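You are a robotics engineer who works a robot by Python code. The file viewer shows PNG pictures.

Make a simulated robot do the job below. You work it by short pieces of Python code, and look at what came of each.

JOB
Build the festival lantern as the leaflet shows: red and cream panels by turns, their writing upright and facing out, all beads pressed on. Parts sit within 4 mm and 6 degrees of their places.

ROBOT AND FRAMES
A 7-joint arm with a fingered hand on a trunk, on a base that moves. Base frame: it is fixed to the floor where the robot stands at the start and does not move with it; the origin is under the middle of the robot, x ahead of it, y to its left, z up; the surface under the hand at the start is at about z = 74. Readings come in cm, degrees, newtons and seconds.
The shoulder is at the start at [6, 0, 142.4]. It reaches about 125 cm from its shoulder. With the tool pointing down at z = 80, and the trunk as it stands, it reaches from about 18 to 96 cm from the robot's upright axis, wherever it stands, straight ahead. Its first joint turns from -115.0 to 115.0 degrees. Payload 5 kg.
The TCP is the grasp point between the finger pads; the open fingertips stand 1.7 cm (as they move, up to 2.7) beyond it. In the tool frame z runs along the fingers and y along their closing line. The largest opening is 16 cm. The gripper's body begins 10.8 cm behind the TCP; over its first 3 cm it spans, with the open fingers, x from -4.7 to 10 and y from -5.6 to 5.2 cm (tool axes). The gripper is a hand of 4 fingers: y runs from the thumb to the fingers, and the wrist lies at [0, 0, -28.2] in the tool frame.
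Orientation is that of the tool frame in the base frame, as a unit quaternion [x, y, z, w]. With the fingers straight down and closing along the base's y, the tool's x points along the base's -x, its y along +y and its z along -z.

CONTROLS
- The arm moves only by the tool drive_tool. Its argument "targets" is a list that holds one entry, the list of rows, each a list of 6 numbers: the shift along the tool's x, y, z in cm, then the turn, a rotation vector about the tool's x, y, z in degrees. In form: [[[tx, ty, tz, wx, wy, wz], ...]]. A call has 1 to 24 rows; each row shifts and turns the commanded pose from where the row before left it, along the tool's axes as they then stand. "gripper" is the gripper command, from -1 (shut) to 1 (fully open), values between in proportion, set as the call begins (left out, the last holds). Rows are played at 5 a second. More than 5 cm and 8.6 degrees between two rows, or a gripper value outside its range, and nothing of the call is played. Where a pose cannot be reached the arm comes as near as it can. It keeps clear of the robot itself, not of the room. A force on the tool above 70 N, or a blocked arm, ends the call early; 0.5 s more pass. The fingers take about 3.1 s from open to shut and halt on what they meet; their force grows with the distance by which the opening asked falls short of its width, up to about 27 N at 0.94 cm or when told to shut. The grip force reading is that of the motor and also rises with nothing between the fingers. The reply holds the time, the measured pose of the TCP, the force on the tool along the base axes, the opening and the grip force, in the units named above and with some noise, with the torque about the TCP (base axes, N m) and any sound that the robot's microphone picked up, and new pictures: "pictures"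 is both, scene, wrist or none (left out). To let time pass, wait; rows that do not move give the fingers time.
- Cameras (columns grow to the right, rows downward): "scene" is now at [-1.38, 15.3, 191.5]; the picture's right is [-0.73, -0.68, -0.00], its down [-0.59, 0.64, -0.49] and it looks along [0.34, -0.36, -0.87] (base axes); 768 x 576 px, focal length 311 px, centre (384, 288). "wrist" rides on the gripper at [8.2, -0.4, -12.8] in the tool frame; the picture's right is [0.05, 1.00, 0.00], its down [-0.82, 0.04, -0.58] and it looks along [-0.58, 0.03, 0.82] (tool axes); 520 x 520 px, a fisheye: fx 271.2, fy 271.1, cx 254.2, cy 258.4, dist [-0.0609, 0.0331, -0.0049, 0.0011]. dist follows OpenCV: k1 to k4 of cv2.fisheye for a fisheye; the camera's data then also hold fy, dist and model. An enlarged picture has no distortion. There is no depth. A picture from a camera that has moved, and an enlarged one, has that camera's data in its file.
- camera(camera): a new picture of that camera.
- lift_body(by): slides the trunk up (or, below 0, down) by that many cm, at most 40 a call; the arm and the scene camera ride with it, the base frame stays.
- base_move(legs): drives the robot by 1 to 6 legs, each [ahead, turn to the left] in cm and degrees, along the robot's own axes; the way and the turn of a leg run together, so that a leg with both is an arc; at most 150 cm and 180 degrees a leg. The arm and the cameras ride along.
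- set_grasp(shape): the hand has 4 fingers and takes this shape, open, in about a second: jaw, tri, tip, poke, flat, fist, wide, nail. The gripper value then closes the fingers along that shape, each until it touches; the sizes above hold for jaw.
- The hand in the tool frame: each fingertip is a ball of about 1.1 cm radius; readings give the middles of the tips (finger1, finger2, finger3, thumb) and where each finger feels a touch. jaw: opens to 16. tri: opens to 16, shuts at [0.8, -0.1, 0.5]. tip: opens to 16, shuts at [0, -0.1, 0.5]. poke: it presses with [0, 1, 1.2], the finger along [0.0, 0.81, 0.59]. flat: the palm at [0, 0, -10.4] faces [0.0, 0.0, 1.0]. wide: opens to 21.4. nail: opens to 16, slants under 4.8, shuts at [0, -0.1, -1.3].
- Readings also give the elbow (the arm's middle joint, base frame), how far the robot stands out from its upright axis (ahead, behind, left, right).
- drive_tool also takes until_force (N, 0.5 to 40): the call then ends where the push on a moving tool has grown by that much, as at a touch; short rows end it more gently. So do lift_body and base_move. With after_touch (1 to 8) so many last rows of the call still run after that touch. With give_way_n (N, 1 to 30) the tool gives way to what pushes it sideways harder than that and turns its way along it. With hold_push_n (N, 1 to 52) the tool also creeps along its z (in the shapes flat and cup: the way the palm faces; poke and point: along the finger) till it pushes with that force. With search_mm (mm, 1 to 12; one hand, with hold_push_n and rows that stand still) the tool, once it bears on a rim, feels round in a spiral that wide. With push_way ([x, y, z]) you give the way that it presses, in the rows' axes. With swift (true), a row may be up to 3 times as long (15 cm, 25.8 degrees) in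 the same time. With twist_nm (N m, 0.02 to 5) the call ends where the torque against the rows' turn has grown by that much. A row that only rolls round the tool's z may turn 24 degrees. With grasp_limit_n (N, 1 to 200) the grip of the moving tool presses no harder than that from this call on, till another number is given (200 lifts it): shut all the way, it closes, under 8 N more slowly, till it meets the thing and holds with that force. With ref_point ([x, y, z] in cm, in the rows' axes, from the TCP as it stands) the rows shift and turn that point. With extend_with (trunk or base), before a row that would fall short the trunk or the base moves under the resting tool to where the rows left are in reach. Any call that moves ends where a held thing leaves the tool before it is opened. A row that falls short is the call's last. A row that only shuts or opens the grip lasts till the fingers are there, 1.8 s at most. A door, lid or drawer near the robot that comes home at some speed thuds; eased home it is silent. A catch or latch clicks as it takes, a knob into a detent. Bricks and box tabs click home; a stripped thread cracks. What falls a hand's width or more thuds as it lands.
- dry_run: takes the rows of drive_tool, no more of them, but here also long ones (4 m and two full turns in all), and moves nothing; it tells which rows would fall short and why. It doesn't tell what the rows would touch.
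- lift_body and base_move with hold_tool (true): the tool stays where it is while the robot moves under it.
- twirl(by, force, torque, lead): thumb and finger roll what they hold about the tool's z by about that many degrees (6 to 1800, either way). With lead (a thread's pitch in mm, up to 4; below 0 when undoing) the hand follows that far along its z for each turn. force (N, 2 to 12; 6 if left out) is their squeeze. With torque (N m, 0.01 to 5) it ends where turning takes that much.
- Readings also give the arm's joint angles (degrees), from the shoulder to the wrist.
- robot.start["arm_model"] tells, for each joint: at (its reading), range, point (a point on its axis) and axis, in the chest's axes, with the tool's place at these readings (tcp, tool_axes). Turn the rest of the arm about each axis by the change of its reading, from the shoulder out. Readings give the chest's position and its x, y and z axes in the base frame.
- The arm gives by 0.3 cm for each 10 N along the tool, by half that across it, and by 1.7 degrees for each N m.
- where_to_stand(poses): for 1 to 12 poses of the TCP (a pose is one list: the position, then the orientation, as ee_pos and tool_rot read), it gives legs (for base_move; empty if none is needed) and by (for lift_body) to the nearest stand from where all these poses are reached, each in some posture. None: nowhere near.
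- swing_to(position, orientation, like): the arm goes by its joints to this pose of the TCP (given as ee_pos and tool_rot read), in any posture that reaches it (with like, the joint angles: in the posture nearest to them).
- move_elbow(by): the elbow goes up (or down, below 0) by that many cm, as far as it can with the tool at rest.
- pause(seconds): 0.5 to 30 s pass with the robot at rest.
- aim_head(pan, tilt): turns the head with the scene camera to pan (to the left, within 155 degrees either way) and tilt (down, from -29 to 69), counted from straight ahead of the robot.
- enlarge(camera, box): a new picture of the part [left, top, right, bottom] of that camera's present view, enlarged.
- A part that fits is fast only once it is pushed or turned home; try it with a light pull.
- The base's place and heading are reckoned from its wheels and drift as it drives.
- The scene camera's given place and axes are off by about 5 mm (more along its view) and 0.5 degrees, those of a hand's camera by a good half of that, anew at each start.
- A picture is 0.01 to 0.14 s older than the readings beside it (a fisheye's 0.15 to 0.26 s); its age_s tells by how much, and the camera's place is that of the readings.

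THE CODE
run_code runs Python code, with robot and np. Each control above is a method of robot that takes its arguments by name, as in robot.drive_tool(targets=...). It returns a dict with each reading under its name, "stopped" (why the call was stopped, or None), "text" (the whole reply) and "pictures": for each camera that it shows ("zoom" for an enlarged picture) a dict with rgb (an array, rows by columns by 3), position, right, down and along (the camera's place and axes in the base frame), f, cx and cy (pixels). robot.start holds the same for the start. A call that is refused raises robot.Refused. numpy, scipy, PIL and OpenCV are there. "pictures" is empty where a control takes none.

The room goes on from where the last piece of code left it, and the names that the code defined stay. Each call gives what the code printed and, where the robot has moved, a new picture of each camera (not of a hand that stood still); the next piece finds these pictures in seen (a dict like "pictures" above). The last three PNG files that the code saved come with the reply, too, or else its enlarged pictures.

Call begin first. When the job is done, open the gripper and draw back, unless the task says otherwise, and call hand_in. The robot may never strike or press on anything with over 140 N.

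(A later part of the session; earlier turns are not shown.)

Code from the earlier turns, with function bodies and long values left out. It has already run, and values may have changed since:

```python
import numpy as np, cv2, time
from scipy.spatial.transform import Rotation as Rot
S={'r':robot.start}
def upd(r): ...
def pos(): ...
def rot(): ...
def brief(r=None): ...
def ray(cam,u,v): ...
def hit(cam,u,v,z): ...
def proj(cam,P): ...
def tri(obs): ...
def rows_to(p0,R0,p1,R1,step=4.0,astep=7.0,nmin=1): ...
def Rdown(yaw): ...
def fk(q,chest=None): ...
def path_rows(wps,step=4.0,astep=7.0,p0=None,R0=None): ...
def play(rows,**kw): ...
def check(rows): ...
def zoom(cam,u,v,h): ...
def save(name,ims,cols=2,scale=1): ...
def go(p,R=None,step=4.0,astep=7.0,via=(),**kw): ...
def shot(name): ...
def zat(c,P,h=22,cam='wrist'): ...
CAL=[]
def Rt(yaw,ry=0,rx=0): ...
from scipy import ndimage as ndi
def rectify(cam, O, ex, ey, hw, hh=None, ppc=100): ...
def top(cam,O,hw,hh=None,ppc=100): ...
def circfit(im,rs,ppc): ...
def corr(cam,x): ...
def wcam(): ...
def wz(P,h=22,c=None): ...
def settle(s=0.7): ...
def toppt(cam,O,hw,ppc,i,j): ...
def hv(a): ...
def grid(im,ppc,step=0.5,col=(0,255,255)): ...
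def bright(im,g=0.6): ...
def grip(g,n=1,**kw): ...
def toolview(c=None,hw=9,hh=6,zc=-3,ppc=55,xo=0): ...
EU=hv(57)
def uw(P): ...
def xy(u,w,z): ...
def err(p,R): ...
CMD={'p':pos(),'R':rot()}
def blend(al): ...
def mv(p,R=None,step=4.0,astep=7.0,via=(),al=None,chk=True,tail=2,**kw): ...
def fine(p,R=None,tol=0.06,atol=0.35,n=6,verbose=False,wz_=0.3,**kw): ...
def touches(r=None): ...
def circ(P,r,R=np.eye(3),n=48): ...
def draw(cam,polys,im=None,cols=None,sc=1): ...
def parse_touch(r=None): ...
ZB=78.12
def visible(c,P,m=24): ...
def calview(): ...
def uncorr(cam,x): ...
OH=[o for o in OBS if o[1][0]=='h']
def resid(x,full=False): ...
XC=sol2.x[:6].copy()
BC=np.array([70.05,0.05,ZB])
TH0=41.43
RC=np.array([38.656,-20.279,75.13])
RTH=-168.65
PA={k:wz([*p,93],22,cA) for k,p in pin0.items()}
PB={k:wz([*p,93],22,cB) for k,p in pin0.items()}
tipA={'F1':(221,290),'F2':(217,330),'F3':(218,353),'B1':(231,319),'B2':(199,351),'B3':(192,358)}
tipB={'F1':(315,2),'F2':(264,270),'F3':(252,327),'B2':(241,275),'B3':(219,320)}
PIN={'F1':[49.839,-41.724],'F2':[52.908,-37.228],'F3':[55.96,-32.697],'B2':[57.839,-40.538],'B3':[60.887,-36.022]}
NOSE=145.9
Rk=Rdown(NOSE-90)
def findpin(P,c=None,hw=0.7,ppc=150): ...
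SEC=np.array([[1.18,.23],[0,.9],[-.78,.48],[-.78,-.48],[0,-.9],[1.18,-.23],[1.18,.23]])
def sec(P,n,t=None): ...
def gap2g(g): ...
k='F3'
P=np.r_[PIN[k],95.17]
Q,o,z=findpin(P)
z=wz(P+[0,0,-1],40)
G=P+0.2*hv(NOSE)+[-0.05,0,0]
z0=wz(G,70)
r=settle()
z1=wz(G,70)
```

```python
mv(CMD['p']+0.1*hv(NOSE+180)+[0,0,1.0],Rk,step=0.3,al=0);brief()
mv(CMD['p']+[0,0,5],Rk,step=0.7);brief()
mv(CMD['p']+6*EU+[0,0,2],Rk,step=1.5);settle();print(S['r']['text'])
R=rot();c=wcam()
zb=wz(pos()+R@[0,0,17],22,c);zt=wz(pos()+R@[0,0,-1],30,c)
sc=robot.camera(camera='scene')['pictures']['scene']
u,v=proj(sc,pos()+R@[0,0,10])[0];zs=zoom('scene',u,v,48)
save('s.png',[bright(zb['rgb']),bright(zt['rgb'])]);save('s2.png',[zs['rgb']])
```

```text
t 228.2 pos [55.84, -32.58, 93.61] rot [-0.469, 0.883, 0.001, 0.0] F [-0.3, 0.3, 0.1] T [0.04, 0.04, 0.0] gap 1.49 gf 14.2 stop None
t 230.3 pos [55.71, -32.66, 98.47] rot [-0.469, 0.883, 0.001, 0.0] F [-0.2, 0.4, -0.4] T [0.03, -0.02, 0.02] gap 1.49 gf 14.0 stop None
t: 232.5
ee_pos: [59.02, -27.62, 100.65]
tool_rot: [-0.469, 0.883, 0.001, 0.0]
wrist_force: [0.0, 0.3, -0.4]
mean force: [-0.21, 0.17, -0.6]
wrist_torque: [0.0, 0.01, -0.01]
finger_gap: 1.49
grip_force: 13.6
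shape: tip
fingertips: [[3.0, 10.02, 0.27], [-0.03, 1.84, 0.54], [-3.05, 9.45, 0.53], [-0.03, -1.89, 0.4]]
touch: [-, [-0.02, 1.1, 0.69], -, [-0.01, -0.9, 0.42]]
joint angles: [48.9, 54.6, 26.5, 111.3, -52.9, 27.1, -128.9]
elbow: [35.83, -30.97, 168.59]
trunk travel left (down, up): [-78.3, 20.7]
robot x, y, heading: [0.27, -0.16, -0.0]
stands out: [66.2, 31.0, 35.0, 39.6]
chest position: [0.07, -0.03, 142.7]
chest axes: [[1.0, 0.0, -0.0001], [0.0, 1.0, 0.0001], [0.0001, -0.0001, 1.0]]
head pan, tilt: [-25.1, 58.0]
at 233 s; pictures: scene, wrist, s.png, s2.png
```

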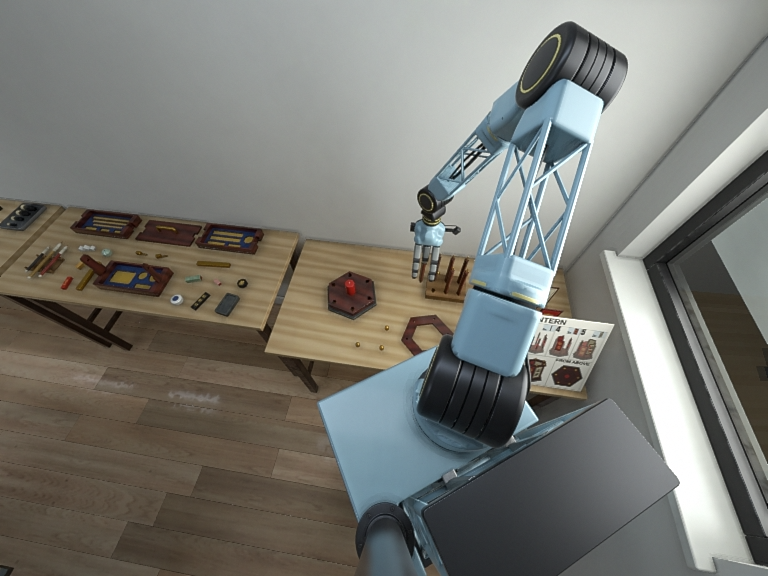

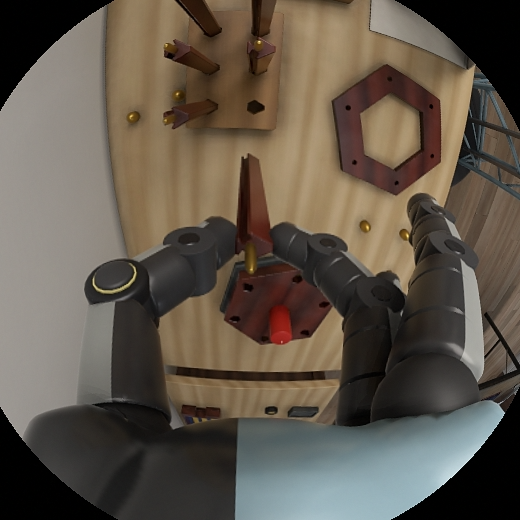

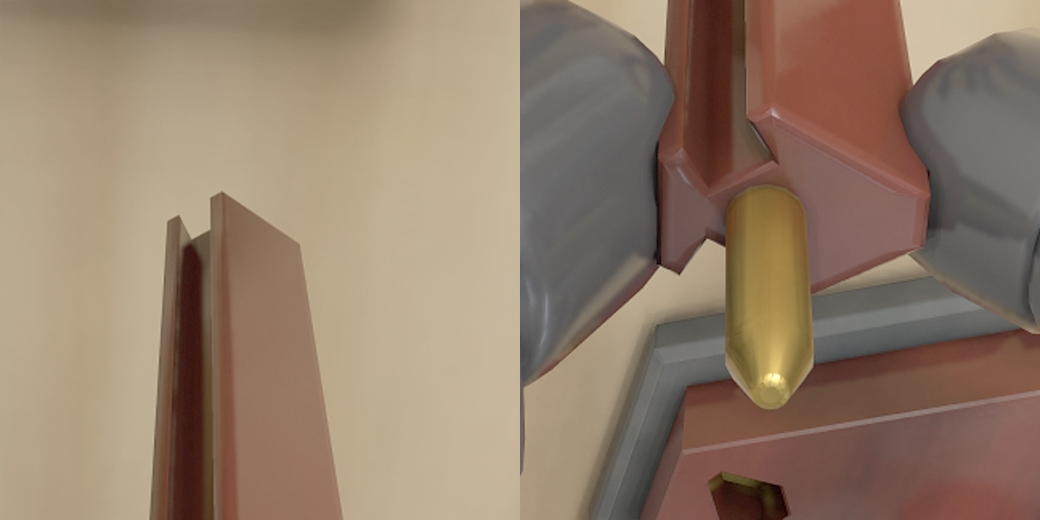

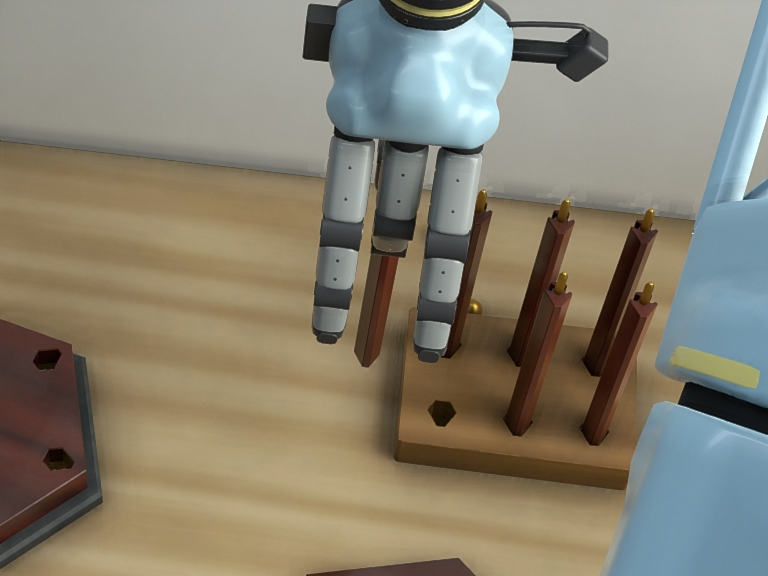

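```python
def intool(cam,p=None,R=None):
    # camera expressed in the tool frame (fixed mount)
    o=dict(cam);o['position']=CT_p.copy();o['right'],o['down'],o['along']=CT_R.T;return o
# fixed mount from all calibration views
pp=[];RR=[]
for cv in CAL:
    Rr=Rot.from_quat(cv['r']['tool_rot']).as_matrix();cc=corr(cv['c'],XC)
    pp.append(Rr.T@(cc['position']-np.array(cv['r']['ee_pos'])));RR.append(Rr.T@np.array([cc['right'],cc['down'],cc['along']]).T)
CT_p=np.mean(pp,0);CT_R=Rot.from_matrix(np.array(RR)).mean().as_matrix();print(CT_p,np.std(pp,0),CT_R)
def toolpose(cam):
    R=np.array([cam['right'],cam['down'],cam['along']]).T@CT_R.T
    return cam['position']-R@CT_p,R
tb=intool(zb);tt=intool(zt)
for nm,uv in dict(wide=(245,109),n1=(410,198),n2=(402,246),b1=(142,154),b2=(140,262)).items(): print(nm,hit(tt,*uv,-0.52))
for L in (17,17.5,18):
    print(L,[hit(tb,*uv,L) for uv in [(222,191),(300,244),(167,222)]])
Rq=Rdown(TH0+120-90)
Pq=BC+6.0*hv(TH0+150)
mv([Pq[0],Pq[1],101],Rq,via=[([60,-12,101],Rq)],step=2.5)
mv([Pq[0],Pq[1],97.2],Rq,step=1);settle()
r=mv([Pq[0],Pq[1],94.5],Rq,step=0.1,until_force=1.5);brief();r=settle();print(r['ee_pos'],r['mean force'],r['touch'])
zb=wz(pos()+rot()@[0,0,17],22)
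save('s.png',[bright(zb['rgb'])])
```

```text
[  7.828  -0.296 -12.336] [0.084 0.117 0.073] [[ 0.056 -0.816 -0.575]
 [ 0.998  0.046  0.032]
 [ 0.    -0.576  0.817]]
wide [ 1.083 -0.106 -0.52 ]
n1 [ 0.416  1.115 -0.52 ]
n2 [-0.002  1.097 -0.52 ]
b1 [ 0.677 -0.818 -0.52 ]
b2 [-0.251 -0.816 -0.52 ]
17 [array([ 1.165, -0.513, 17.   ]), array([ 0.498,  0.652, 17.   ]), array([ 0.697, -1.289, 17.   ])]
17.5 [array([ 1.052, -0.517, 17.5  ]), array([ 0.374,  0.668, 17.5  ]), array([ 0.575, -1.306, 17.5  ])]
18 [array([ 0.938, -0.521, 18.   ]), array([ 0.249,  0.684, 18.   ]), array([ 0.454, -1.323, 18.   ])]
STOPPED stopped in row 12: the force on the tool changed by as much as was asked; the commanded pose now lies on the row's line, as far along as the tool got
t 240.3 pos [64.11, -1.14, 96.3] rot [-0.585, 0.811, -0.001, -0.001] F [0.2, -0.4, 0.4] T [0.03, -0.01, -0.01] gap 1.49 gf 14.4 stop stopped in row 12: the force on the tool changed by as much as was asked; the commanded pose now lies on the row's line, as far along as the tool got
[64.11, -1.14, 96.3] [0.0, 0.23, 0.72] [None, [0.02, 1.13, 0.6], None, [0.06, -0.92, 0.43]]
at 241 s; pictures: scene, wrist, s.png
```

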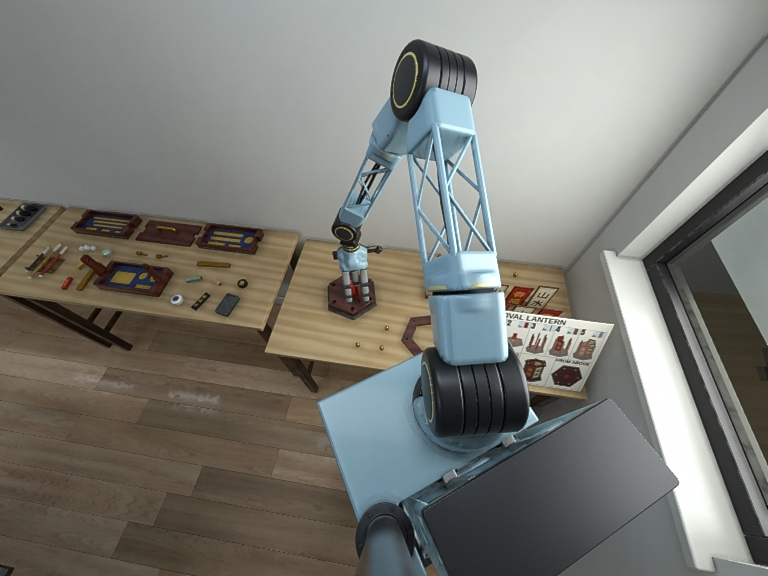

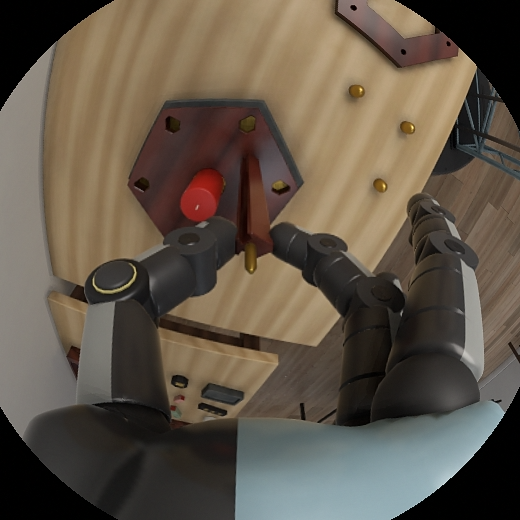

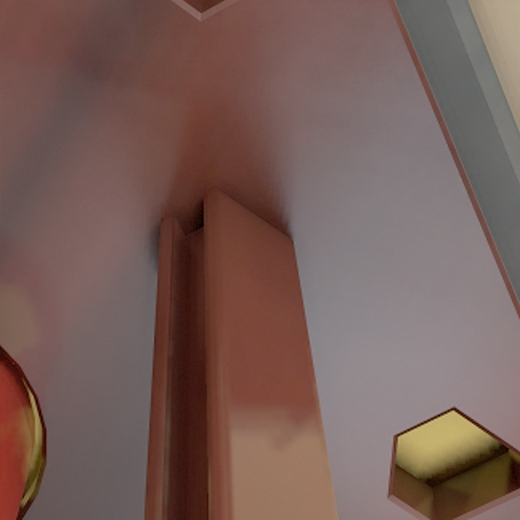

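```python
mv(CMD['p']+[0,0,1.5],Rq,step=0.5);settle()
for i,(p_,R_) in enumerate(zip(pp,RR)): print(i,p_,np.degrees(Rot.from_matrix(R_@CT_R.T).as_rotvec()))
for i in range(3):
    r=robot.camera(camera='wrist');c=corr(r['pictures']['wrist'],XC);print([k for k in r if k!='pictures'][:6],r['pictures']['wrist']['position'],toolpose(c)[0],pos())
    z=wz(pos(),22,c);print(z['position'],c['position'],z['along'],c['along'])
    settle(0.5)
```

```text
0 [  7.798  -0.335 -12.202] [-0.08  -0.059 -0.101]
1 [  7.645  -0.275 -12.405] [0.093 0.134 0.2  ]
2 [  7.87   -0.423 -12.336] [-0.025  0.136  0.114]
3 [  7.769  -0.192 -12.246] [-0.004  0.048 -0.157]
4 [  7.86   -0.446 -12.379] [-0.017  0.046 -0.052]
5 [  7.884  -0.26  -12.333] [ 0.018  0.052 -0.133]
6 [  7.875  -0.271 -12.314] [ 0.071 -0.054  0.069]
7 [  7.947  -0.383 -12.282] [-0.12  -0.015  0.091]
8 [  7.842  -0.306 -12.343] [ 0.136 -0.088  0.072]
9 [  7.725  -0.292 -12.26 ] [-0.033 -0.154 -0.106]
10 [  7.666  -0.403 -12.316] [-0.001 -0.006  0.037]
11 [  7.88   -0.522 -12.247] [ 0.034  0.034 -0.018]
12 [  7.843  -0.078 -12.397] [ 0.119 -0.046 -0.068]
13 [  7.92   -0.101 -12.45 ] [-0.011 -0.123  0.026]
14 [  7.888  -0.233 -12.432] [-0.061  0.082 -0.152]
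15 [  7.832  -0.212 -12.434] [-0.121  0.013  0.179]
['stopped', 'text', 'taken'] [ 61.95  -9.1  110.25] [64.138 -1.324 97.476] [64.   -1.28 97.72]
[ 61.964  -8.806 109.839] [ 61.964  -8.806 109.839] [ 0.15   0.554 -0.819] [ 0.15   0.554 -0.819]
['stopped', 'text', 'taken'] [ 61.95  -9.09 110.25] [64.138 -1.314 97.476] [64.   -1.27 97.72]
[ 61.964  -8.796 109.839] [ 61.964  -8.796 109.839] [ 0.15   0.554 -0.819] [ 0.15   0.554 -0.819]
['stopped', 'text', 'taken'] [ 61.95  -9.09 110.26] [64.139 -1.315 97.486] [64.   -1.27 97.72]
[ 61.964  -8.796 109.849] [ 61.964  -8.796 109.849] [ 0.15   0.554 -0.819] [ 0.15   0.554 -0.819]
at 244 s; pictures: scene, wrist, 513_zoom.png, 516_zoom.png, 519_zoom.png
```

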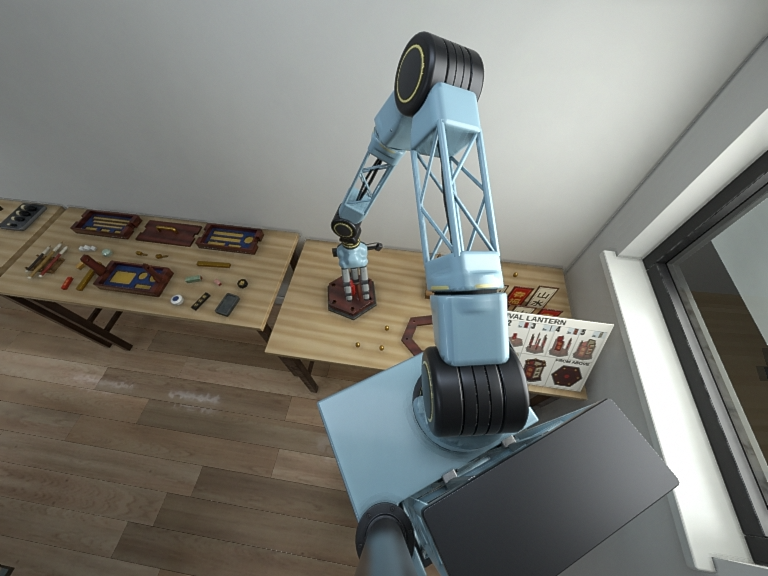

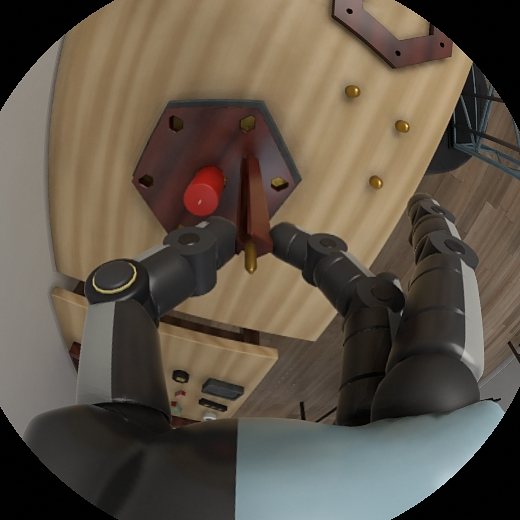

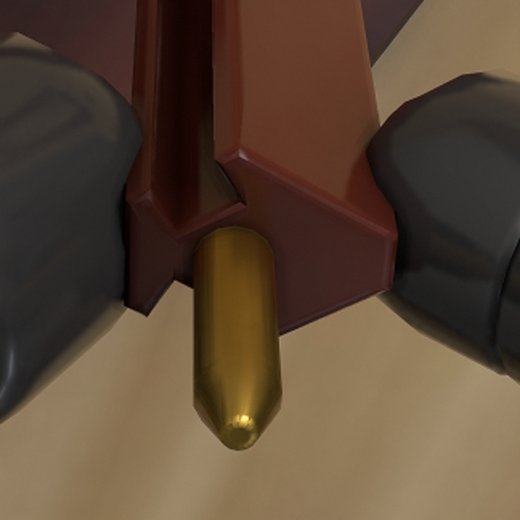

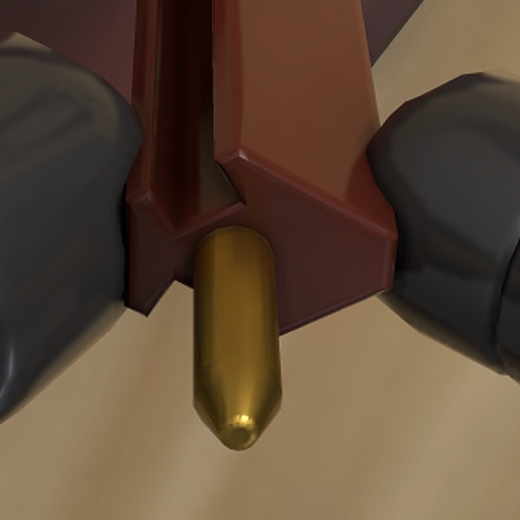

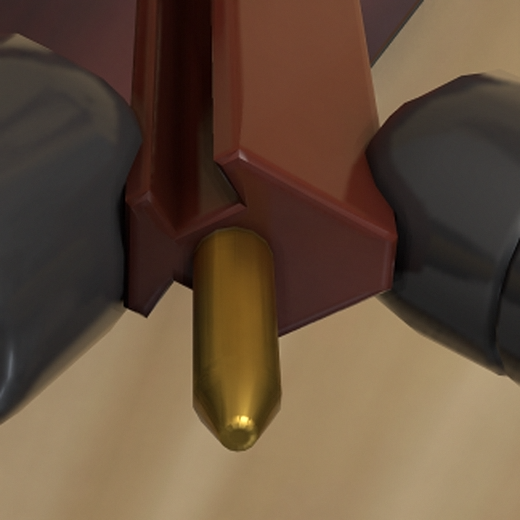

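```python
print('pick',toolpose(z1)[0],'touch',toolpose(zb)[0])
for mode in ('cam','ee'):
    out=[]
    for n,cv in enumerate(CAL):
        es=[]
        for m,k,z,uv in OH:
            if m!=n: continue
            c=corr(z,XC)
            if mode=='ee':
                Rr=Rot.from_quat(cv['r']['tool_rot']).as_matrix();c['position']=np.array(cv['r']['ee_pos'])+Rr@CT_p;c['right'],c['down'],c['along']=(Rr@CT_R).T
            P=RC+8.492*hv(RTH+60*(1-int(k[1])));es.append(hit(c,*uv,RC[2])-P)
        out.append(np.mean(es,0)[:2])
    print(mode,np.array(out).T,np.std(out,0))
print([ (np.array(cv['r']['chest position'])).round(2).tolist() for cv in CAL])
print(np.array([toolpose(corr(cv['c'],XC))[0]-cv['r']['ee_pos'] for cv in CAL]).T)
```

```text
pick [ 55.967 -32.482  92.619] touch [64.263 -1.076 96.238]
cam [[ 0.08   0.028 -0.033 -0.123 -0.037 -0.048 -0.068 -0.03  -0.002  0.04   0.025  0.071 -0.039  0.006  0.001  0.018]
 [ 0.014  0.042 -0.102  0.029 -0.154  0.066 -0.061 -0.044 -0.023  0.008  0.089 -0.099  0.055  0.044 -0.009  0.01 ]] [0.051 0.066]
ee [[-0.025 -0.048 -0.039 -0.035 -0.026 -0.064 -0.033 -0.129 -0.046 -0.038 -0.157 -0.178 -0.041 -0.071  0.017 -0.045]
 [-0.009  0.082  0.091  0.016 -0.007 -0.032 -0.088 -0.104  0.038 -0.114  0.023 -0.033 -0.099 -0.1   -0.105 -0.07 ]] [0.05  0.066]
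[[0.03, 0.0, 142.38], [0.03, 0.0, 142.38], [0.03, 0.01, 142.35], [0.03, 0.01, 142.35], [0.04, 0.0, 142.35], [0.04, 0.01, 142.35], [0.02, -0.02, 142.35], [0.03, 0.0, 142.35], [-0.03, 0.06, 142.4], [-0.02, 0.06, 142.4], [-0.02, 0.07, 142.4], [0.12, 0.07, 142.87], [0.13, 0.05, 142.87], [0.12, 0.05, 142.87], [0.05, 0.05, 142.6], [0.05, 0.06, 142.6]]
[[ 0.031  0.157  0.071 -0.127  0.026  0.02   0.013  0.084  0.022  0.068  0.18   0.231 -0.006  0.074 -0.03   0.053]
 [-0.03   0.001 -0.138  0.03  -0.139  0.08   0.035  0.109 -0.045  0.12   0.04  -0.076  0.202  0.19   0.134  0.094]
 [-0.125  0.051  0.    -0.104  0.051 -0.021 -0.009 -0.05   0.019 -0.055 -0.074 -0.082  0.065  0.131  0.062  0.072]]
at 244 s; pictures: none, as the robot has not moved
```

```python
def sample(cam,P):
    sh=P.shape[:-1];uv=proj(cam,P.reshape(-1,3)).reshape(*sh,2).astype(np.float32)-0.5
    return cv2.remap(cam['rgb'].astype(np.float32),uv[...,0],uv[...,1],cv2.INTER_LINEAR,borderMode=cv2.BORDER_REPLICATE)
def profile(cam,P0,P1,N,half=0.9,ds=0.005,trim=0.12,nt=24,sig=0.012):
    s=np.arange(-half,half+ds/2,ds);t=np.linspace(trim,1-trim,nt)
    P=np.array(P0)[None,None]+t[:,None,None]*(np.array(P1)-P0)+s[None,:,None]*np.array(N)
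    im=np.log(sample(cam,P)+12).mean(0)
    return s,ndi.gaussian_filter1d(im,sig/ds,axis=0,order=1)/ds
def shiftfit(cam,segs,rng=0.5,ez=(0,0,1.)):
    # segs: (P0,P1,ref point inside,mode); all in one plane z=const; returns best (dx,dy)
    g=np.arange(-rng,rng+1e-6,0.005);X,Y=np.meshgrid(g,g);acc=np.zeros_like(X)
    for P0,P1,Pin,mode in segs:
        P0=np.array(P0,float);P1=np.array(P1,float);N=np.cross(P1-P0,ez);N/=np.linalg.norm(N)
        if N@(P0-Pin)<0: N=-N
        s,d=profile(cam,P0,P1,N,half=rng*1.45)
        resp=np.maximum(d[:,1],0) if mode=='out' else np.linalg.norm(d,axis=1)
        acc+=np.sqrt(np.interp(X*N[0]+Y*N[1],s,resp))
    j,i=np.unravel_index(acc.argmax(),acc.shape);return np.array([g[i],g[j],0.]),acc[j,i]/len(segs)
def onplane(cam,P,z):
    p=cam['position'];d=np.array(P)-p;return p+d*(z-p[2])/d[2]
def tsec(x,y,z,yaw=0):
    n=np.array([-np.sin(np.radians(yaw)),np.cos(np.radians(yaw)),0]);t=np.array([n[1],-n[0],0]);return sec([x,y,z],n,t)
def tz(Pt,h=22):
    c=robot.camera(camera='wrist')['pictures']['wrist'];u,v=proj(intool(c),Pt)[0]
    return intool(zoom('wrist',float(u),float(v),h))
def post_in_hand(zt_,top0=(0.1,-0.07),bot0=(0,-0.3),rng=0.9):
    L=zt_+18.46
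    tb=tz([0,-0.2,L]);tt=tz([0,0,zt_-0.5],30)
    best=None
    for yaw in np.arange(-8,8.1,0.5):
        T=tsec(*top0,zt_,yaw);C=np.array([*top0,zt_])
        segs=[(T[0],T[1],C,'any'),(T[5],T[5]+0.6*(T[4]-T[5]),C,'out'),(T[2],T[3],C,'any'),(T[5],T[0],C,'any')]
        d,s=shiftfit(tt,segs,0.3)
        if best is None or s>best[0]: best=(s,yaw,C+d)
    s1,yaw,Ct=best;T=tsec(*Ct,yaw);Cb=np.array([*bot0,L])
    for rg in (rng,0.1):
        B=tsec(*Cb,yaw)
        up=lambda i: onplane(tb,B[i]+0.2*(T[i]-B[i]),L)
        d,s2=shiftfit(tb,[(B[0],B[1],Cb,'out'),(B[0],up(0),Cb,'out'),(B[2],up(2),Cb,'out')],rg);Cb=Cb+d
    B=tsec(*Cb,yaw)
    ims=[draw(tb,[B[:3],np.array([B[0],T[0]]),np.array([B[2],T[2]])],bright(tb['rgb']),cols=[(0,255,0)]),draw(tt,[T],bright(tt['rgb']))]
    print('in hand: top',Ct,'bottom',Cb,'yaw',yaw,'scores %.2f %.2f'%(s1,s2))
    return dict(top=Ct,bot=Cb,yaw=yaw),ims
mv([60,-12,100],Rq,step=2.5);settle()
IH,ims=post_in_hand(-0.43)
save('s.png',ims)
```

```text
in hand: top [ 0.005 -0.045 -0.43 ] bottom [ 0.01 -0.56 18.03] yaw -1.0 scores 4.54 3.05
at 247 s; pictures: scene, wrist, s.png
```

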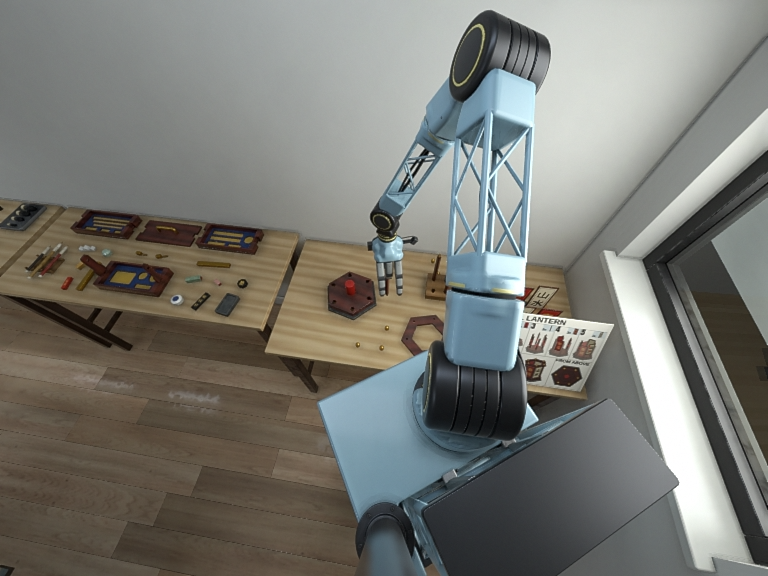

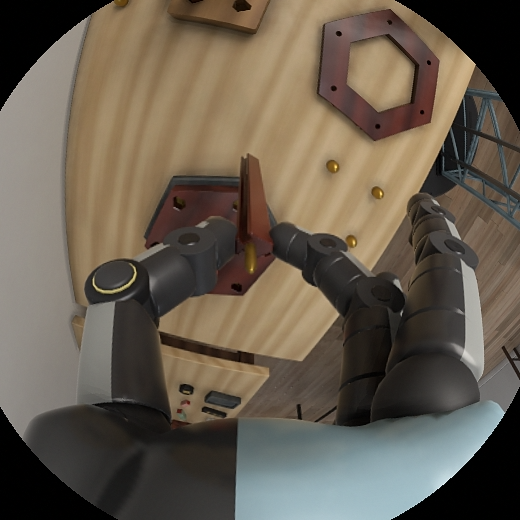

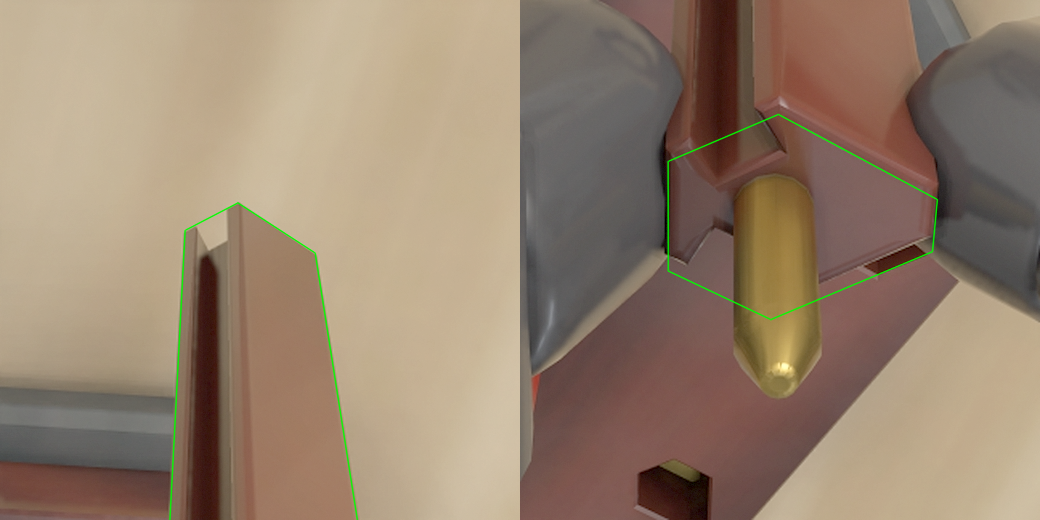

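```python
def post_in_hand(zt_,top0=(0.1,-0.08),bot0=(0,-0.3),rng=1.0):
    L=zt_+18.46
    tb=tz([0,-0.2,L]);tt=tz([0,0,zt_-0.5],30)
    Ct=np.array([*top0,zt_]);Cb=np.array([*bot0,L])
    def fit(Cb,yaw,rg):
        B=tsec(*Cb,yaw);T=tsec(*Ct,yaw)
        up=lambda i: onplane(tb,B[i]+0.2*(T[i]-B[i]),L)
        segs=[(B[0],B[1],Cb,'out'),(B[0],up(0),Cb,'out'),(B[2],up(2),Cb,'out')]
        if rg<0.2: segs+=[(B[2],B[2]+0.2*(B[1]-B[2]),Cb,'out'),(B[1],B[1]+0.2*(B[2]-B[1]),Cb,'out')]
        d,s=shiftfit(tb,segs,rg);return s,Cb+d,yaw
    _,Cb,_=fit(Cb,0,rng)
    s2,Cb,yaw=max([fit(Cb,y,0.15) for y in np.arange(-9,9.1,0.5)],key=lambda a:a[0])
    B=tsec(*Cb,yaw);T=tsec(*Ct,yaw)
    ims=[draw(tb,[B[:3],np.array([B[0],T[0]]),np.array([B[2],T[2]])],bright(tb['rgb']),cols=[(0,255,0)]),draw(tt,[T],bright(tt['rgb']))]
    print('in hand: bottom',Cb,'yaw',yaw,'score %.2f'%s2)
    return dict(top=Ct,bot=Cb,yaw=yaw),ims
IH,ims=post_in_hand(-0.43,(0.15,-0.07))
def Rpost(IH,th):
    a=IH['bot']-IH['top'];a/=np.linalg.norm(a)
    n=np.array([-np.sin(np.radians(IH['yaw'])),np.cos(np.radians(IH['yaw'])),0]);n-=a*(n@a);n/=np.linalg.norm(n)
    A=np.array([np.cross(n,a),n,a]).T
    return Rdown(th-90)@A.T
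RIM=np.array([[1.30,.30],[0,1.035],[-.90,.55],[-.90,-.55],[0,-1.035],[1.30,-.30],[1.30,.30]])
def rim(C,th,k=0.0):
    n=hv(th);t=hv(th-90);return np.array(C)+(RIM-k*(RIM-SEC))[:,:1]*n+(RIM-k*(RIM-SEC))[:,1:]*t
def hole(th): return BC+8.52*hv(th)
def see_hole(th,IH,H0=None,rng=0.35):
    H0=hole(th) if H0 is None else H0
    z=wz(H0,22);Q=rim(H0,th,0.15)
    d,s=shiftfit(z,[(Q[0],Q[1],H0,'any'),(Q[1],Q[2],H0,'any')],rng)
    H=H0+d;p,R=toolpose(z);Bw=p+R@IH['bot'];e=H-Bw
    nw=R@np.array([-np.sin(np.radians(IH['yaw'])),np.cos(np.radians(IH['yaw'])),0])
    im=draw(z,[rim(H,th)[:3],sec(Bw,nw,np.cross(nw,R[:,2]))[:3],sec([Bw[0],Bw[1],ZB],nw,np.cross(nw,R[:,2]))],bright(z['rgb']),sc=1.5)
    print('hole-model',H-hole(th),'err (x,y in tool)',(R.T@(e*[1,1,0]))[:2],'height %.2f'%(Bw[2]-ZB-0.09),'score %.2f'%s)
    return e*[1,1,0],Bw[2]-ZB-0.09,im
th=TH0+120;Rq=Rpost(IH,th)
pt=hole(th)+[0,0,1.3]-Rq@IH['bot']
mv(pt+[0,0,3],Rq,step=2.5);mv(pt,Rq,step=1);fine(pt,Rq,tol=0.1);settle()
e,h,im=see_hole(th,IH)
save('s.png',ims+[im],cols=3)
```

```text
in hand: bottom [ 0.   -0.55 18.03] yaw -2.5 score 3.37
hole-model [-0.165 -0.35   0.   ] err (x,y in tool) [0.251 0.121] height 1.20 score 1.28
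at 255 s; pictures: scene, wrist
```

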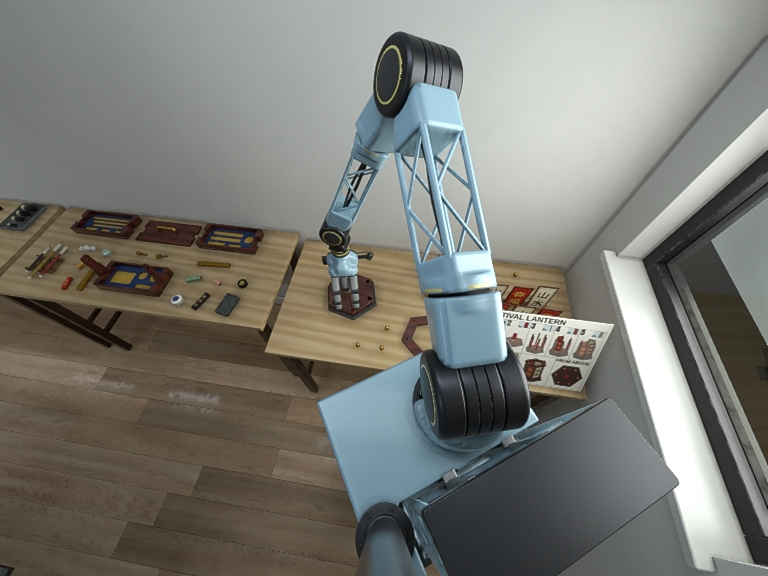

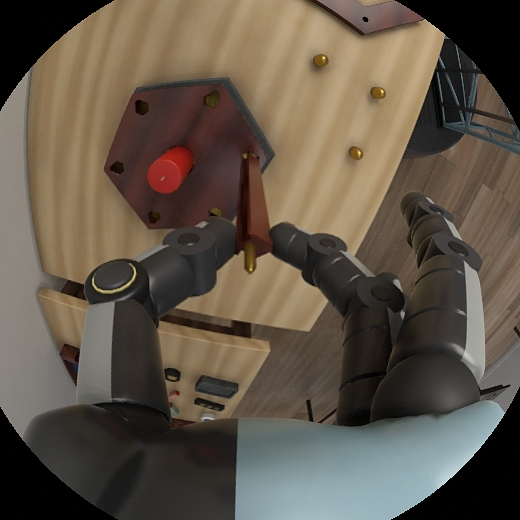

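```python
save('a.png',ims);save('b.png',[im])
```

```text
at 255 s; pictures: a.png, b.png
```

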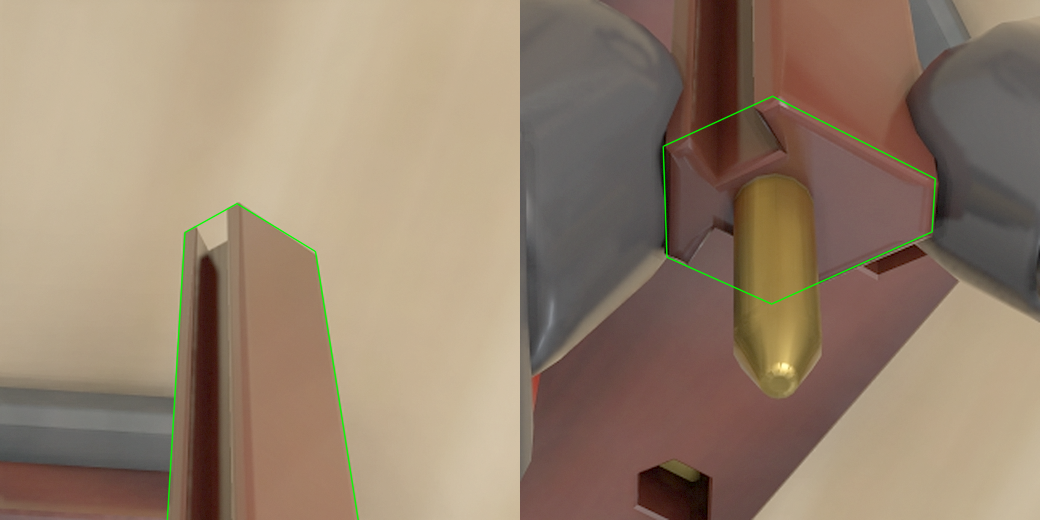

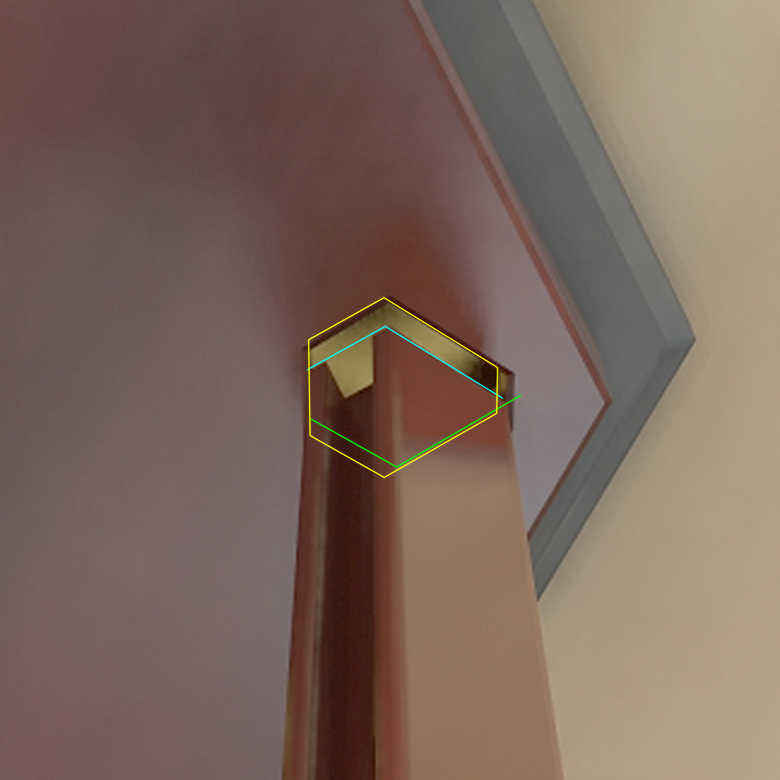

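```python
def rim(C,th,k=0.0):
    n=hv(th);t=hv(th+90);return np.array(C)+(RIM-k*(RIM-SEC))[:,:1]*n+(RIM-k*(RIM-SEC))[:,1:]*t
def see_hole(th,IH,H0=None,rng=0.35):
    H0=hole(th) if H0 is None else H0
    z=wz(H0,22);Q=rim(H0,th,0.3)
    d,s=shiftfit(z,[(Q[0],Q[1],H0,'any'),(Q[1],Q[2],H0,'any')],rng)
    H=H0+d;p,R=toolpose(z);Bw=p+R@IH['bot'];e=H-Bw
    nw=R@np.array([-np.sin(np.radians(IH['yaw'])),np.cos(np.radians(IH['yaw'])),0])
    im=draw(z,[rim(H,th)[:3],sec(Bw,nw,np.cross(nw,R[:,2]))[:3]],bright(z['rgb']),sc=2)[260:780,260:780]
    print('hole-model',(H-hole(th))[:2],'err (x,y in tool)',(R.T@(e*[1,1,0]))[:2],'height %.2f'%(Bw[2]-ZB-0.09),'score %.2f'%s)
    return e*[1,1,0],Bw[2]-ZB-0.09,im
e,h,im=see_hole(th,IH)
save('a.png',[im])
```

```text
hole-model [0.025 0.005] err (x,y in tool) [-0.149  0.072] height 1.20 score 6.47
at 255 s; pictures: a.png
```

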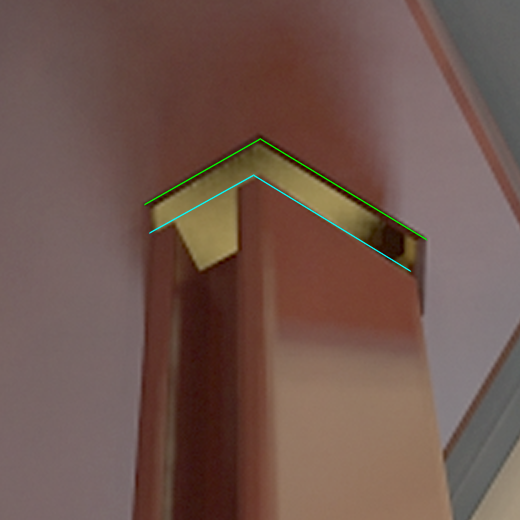

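```python
def tp():
    return toolpose(wcam())
def nudge(d,dR=None,tail=2,**kw):
    R=CMD['R'] if dR is None else dR@CMD['R']
    return mv(CMD['p']+np.array(d,float),R,step=kw.pop('step',0.5),al=0,tail=tail,**kw)
H=hole(th)+[0.025,0.005,0]
for i in range(10):
    p,R=tp();Bw=p+R@IH['bot'];e=(H-Bw)*[1,1,0];h=Bw[2]-ZB-0.09
    e2,h2,im=see_hole(th,IH,H,rng=0.12)
    print(i,'pose err',e[:2],'img err',e2[:2],'h %.2f'%h)
    if np.linalg.norm(e2)<0.04 and h<0.5: break
    nudge(0.7*e2+[0,0,np.clip(0.35-h,-0.4,0.2)])
save('a.png',[im])
```

```text
hole-model [0.025 0.005] err (x,y in tool) [-0.149  0.072] height 1.20 score 6.54
0 pose err [-0.013  0.164] img err [-0.013  0.164] h 1.20
hole-model [0.045 0.01 ] err (x,y in tool) [0.002 0.027] height 0.73 score 5.85
1 pose err [-0.046  0.003] img err [-0.026  0.008] h 0.73
hole-model [-0.05   0.095] err (x,y in tool) [-0.04   0.004] height 0.46 score 6.27
2 pose err [ 0.086 -0.051] img err [0.011 0.039] h 0.46
hole-model [-0.04  0.12] err (x,y in tool) [-0.007  0.054] height 0.29 score 6.27
3 pose err [ 0.017 -0.089] img err [-0.048  0.026] h 0.29
hole-model [0.11 0.04] err (x,y in tool) [ 0.007 -0.016] height 0.40 score 5.98
4 pose err [-0.072 -0.047] img err [ 0.013 -0.012] h 0.40
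at 258 s; pictures: scene, wrist, a.png
```

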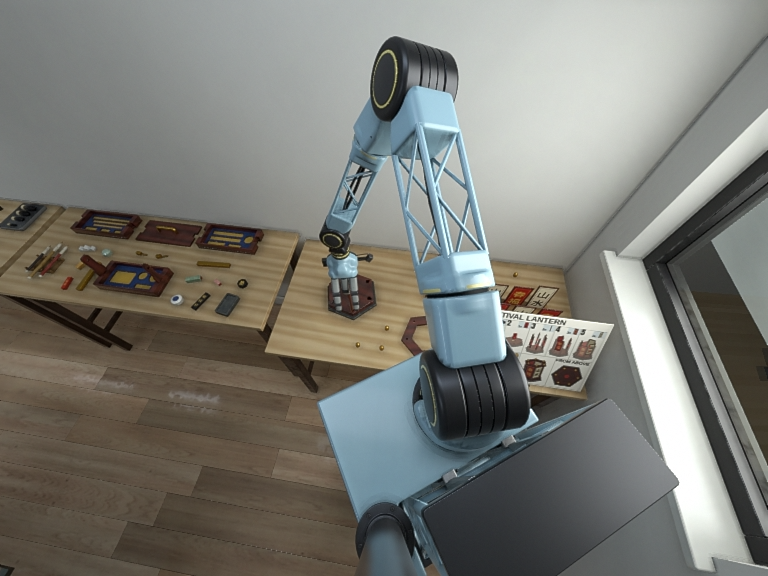

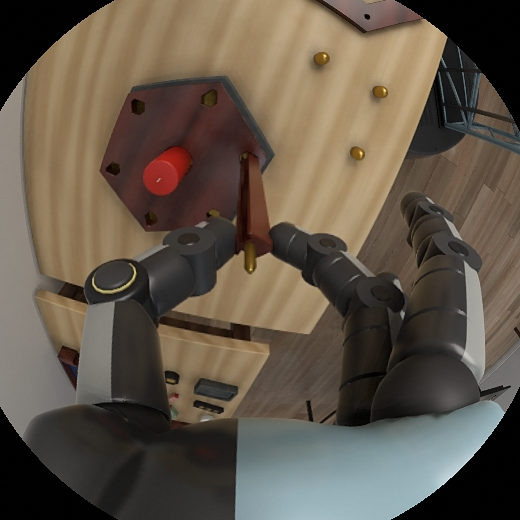

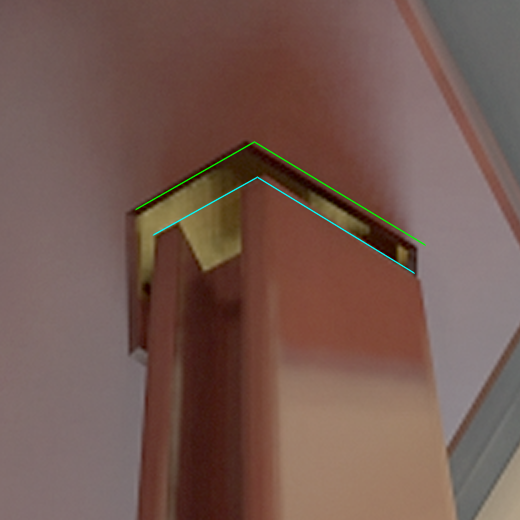

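```python
def align(th,IH,htarget=0.35,n=8,tol=0.04):
    for i in range(n):
        settle(0.5)
        e,h,im=see_hole(th,IH,rng=0.25)
        if np.linalg.norm(e)<tol and h<htarget+0.2: break
        nudge(0.7*e+[0,0,np.clip(htarget-h,-0.45,0.2)*0.8],tail=1)
    return e,h,im
e,h,im0=align(th,IH)
r=nudge([0,0,-1.2],step=0.1,until_force=1.5);r=settle();print(r['ee_pos'],r['mean force'],r['wrist_torque'],r['touch'])
e,h,im1=see_hole(th,IH,rng=0.25)
save('a.png',[im0,im1])
```

```text
hole-model [0.1   0.025] err (x,y in tool) [ 0.034 -0.022] height 0.40 score 6.01
hole-model [0.02 0.12] err (x,y in tool) [-0.107 -0.024] height 0.31 score 6.52
hole-model [ 0.105 -0.075] err (x,y in tool) [0.077 0.079] height 0.18 score 6.16
hole-model [0.025 0.005] err (x,y in tool) [-0.082 -0.003] height 0.40 score 6.35
hole-model [0.095 0.04 ] err (x,y in tool) [0.055 0.011] height 0.42 score 6.11
hole-model [0.095 0.025] err (x,y in tool) [0.06  0.009] height 0.42 score 5.98
hole-model [0.095 0.025] err (x,y in tool) [0.06  0.009] height 0.42 score 6.02
hole-model [0.   0.08] err (x,y in tool) [-0.035  0.077] height 0.19 score 6.11
STOPPED stopped in row 8: the force on the tool changed by as much as was asked; the commanded pose now lies on the row's line, as far along as the tool got
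[61.81, 2.95, 96.16] [0.06, 0.23, 0.72] [-0.02, 0.01, 0.0] [None, [0.01, 1.03, 0.68], None, [0.03, -0.92, 0.33]]
hole-model [-0.03  -0.015] err (x,y in tool) [ 0.013 -0.147] height -0.19 score 6.08
at 269 s; pictures: scene, wrist, a.png
```

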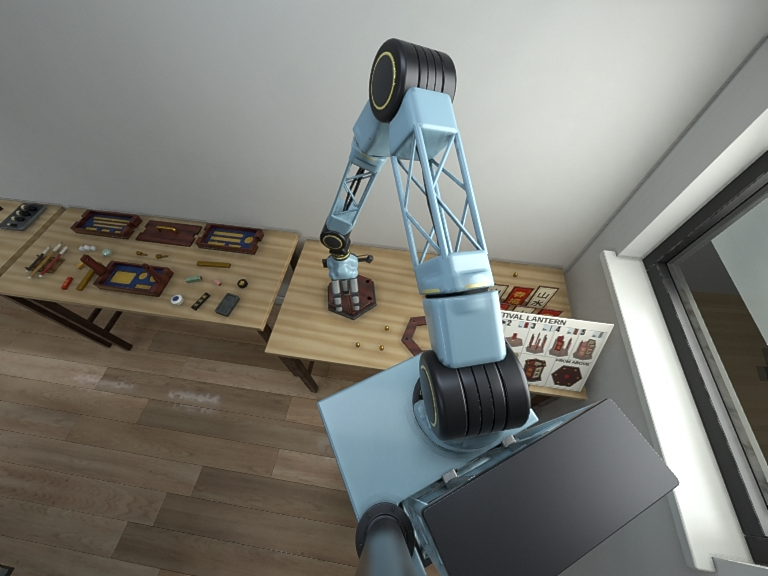

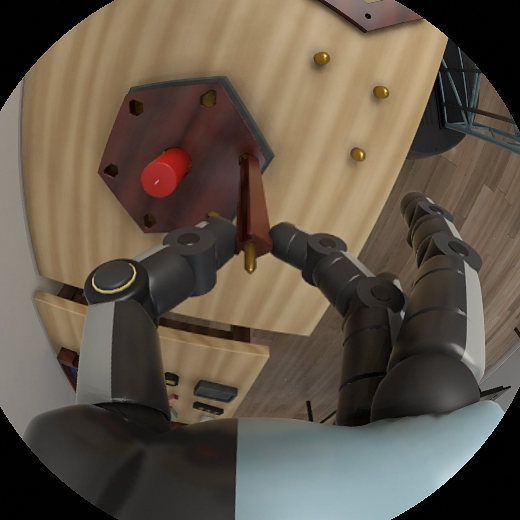

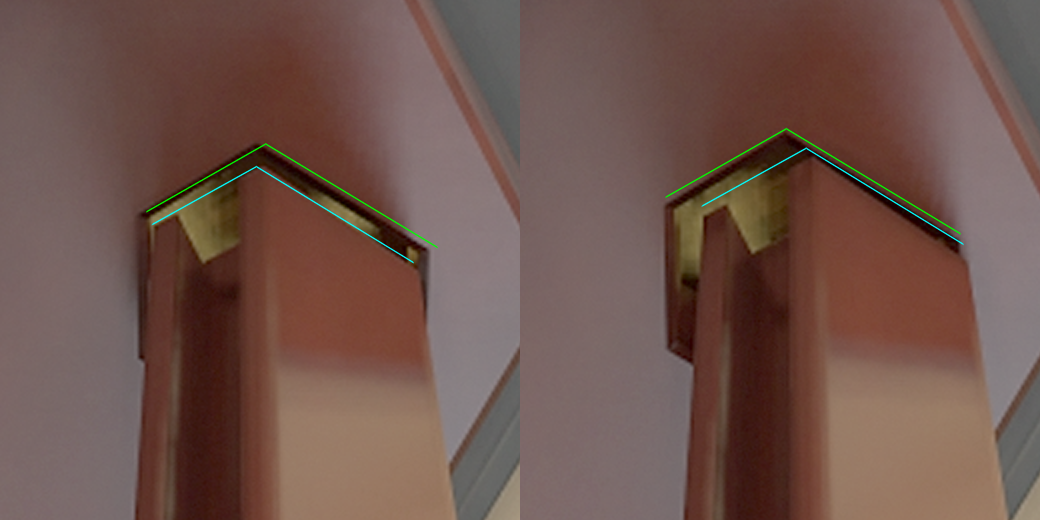

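```python
ims=[]
for i in range(4):
    nudge(-0.06*rot()[:,1],tail=1);r=settle(0.8)
    e,h,im=see_hole(th,IH,rng=0.25);ims.append(im);print(r['ee_pos'],r['mean force'])
    if r['mean force'][2]<-0.1: break
save('a.png',ims)
```

```text
hole-model [0.25  0.015] err (x,y in tool) [ 0.034 -0.149] height -0.14 score 5.79
[61.87, 3.03, 96.16] [0.17, -0.05, -0.47]
at 270 s; pictures: scene, wrist, a.png
```

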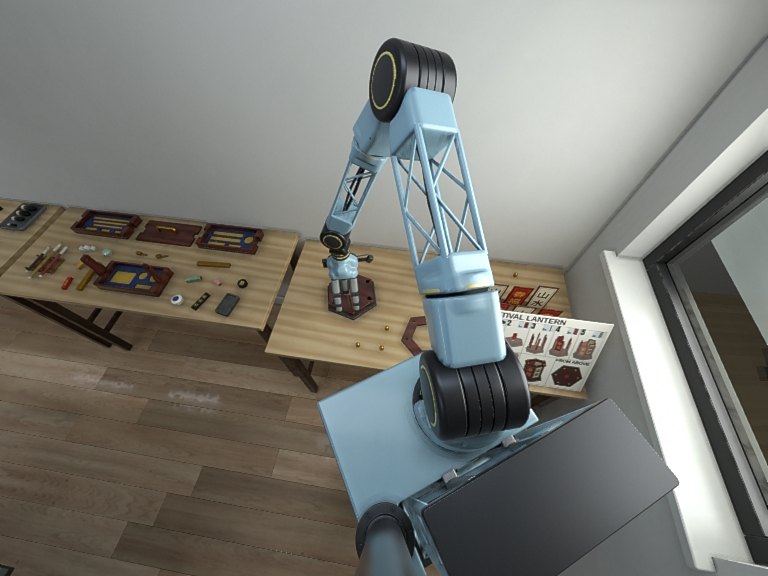

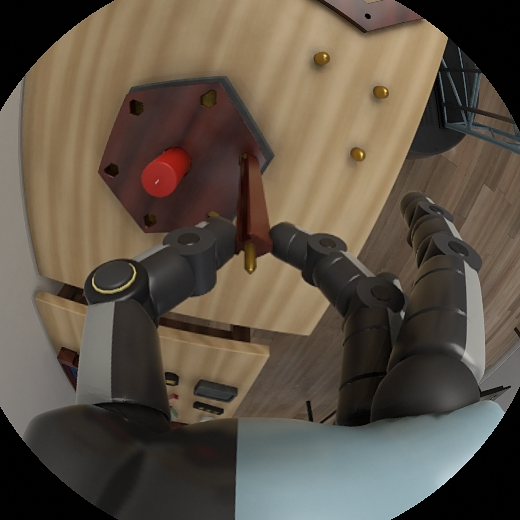

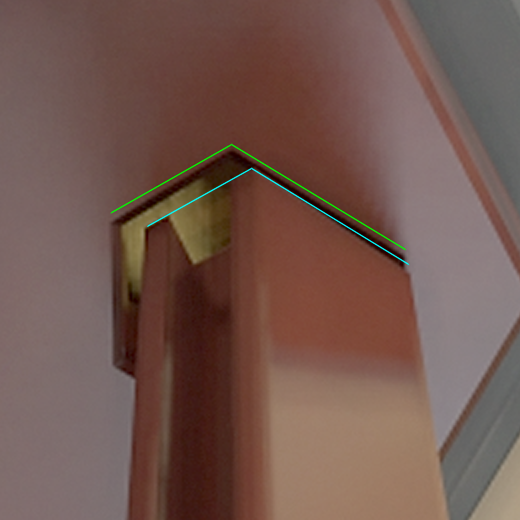

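```python
def feel_in(th,IH,n=20,w0=-0.5):
    ims=[]
    for i in range(n):
        r=settle(0.6);Fz=r['mean force'][2]-w0
        e,h,im=see_hole(th,IH,rng=0.35);ims.append(im);print('   Fz %.2f'%Fz,r['ee_pos'])
        if h<-0.6: return True,ims
        ne=np.linalg.norm(e)
        if Fz>2.0: dz=0.06
        elif Fz>0.7: dz=0.0
        elif ne<0.08 or h>0.3: dz=-0.15
        else: dz=-0.03
        nudge(np.clip(0.6*e,-0.1,0.1)+[0,0,dz],tail=1)
    return False,ims
ok,ims=feel_in(th,IH,10)
print(ok);save('a.png',ims[-6:],cols=3,scale=0.7)
```

```text
hole-model [0.245 0.015] err (x,y in tool) [ 0.034 -0.144] height -0.14 score 5.66
   Fz 0.26 [61.88, 3.03, 96.16]
hole-model [0.105 0.065] err (x,y in tool) [-0.129  0.132] height -0.09 score 5.67
   Fz 0.07 [61.97, 2.85, 96.16]
hole-model [-0.005  0.105] err (x,y in tool) [-0.021  0.054] height -0.08 score 5.57
   Fz 1.58 [61.93, 3.08, 96.05]
hole-model [-0.015  0.03 ] err (x,y in tool) [ 0.018 -0.04 ] height -0.22 score 5.53
   Fz 1.02 [61.85, 3.09, 96.03]
hole-model [-0.02  0.03] err (x,y in tool) [ 0.019 -0.037] height -0.22 score 5.67
   Fz 1.36 [61.85, 3.09, 96.03]
hole-model [-0.05  0.08] err (x,y in tool) [-0.02  0.07] height 0.02 score 6.15
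   Fz 0.16 [61.86, 2.94, 96.18]
hole-model [ 0.03 -0.09] err (x,y in tool) [ 0.066 -0.083] height -0.35 score 6.08
   Fz 0.35 [61.95, 3.06, 95.95]
hole-model [ 0.03  -0.085] err (x,y in tool) [ 0.073 -0.079] height -0.38 score 6.18
   Fz 0.20 [61.96, 3.07, 95.92]
hole-model [-0.045  0.095] err (x,y in tool) [0.049 0.033] height -0.28 score 6.08
   Fz 0.35 [61.97, 3.08, 95.85]
hole-model [0.08  0.005] err (x,y in tool) [-0.044  0.028] height -0.41 score 6.35
   Fz 0.27 [62.0, 2.93, 95.89]
False
at 281 s; pictures: scene, wrist, a.png
```

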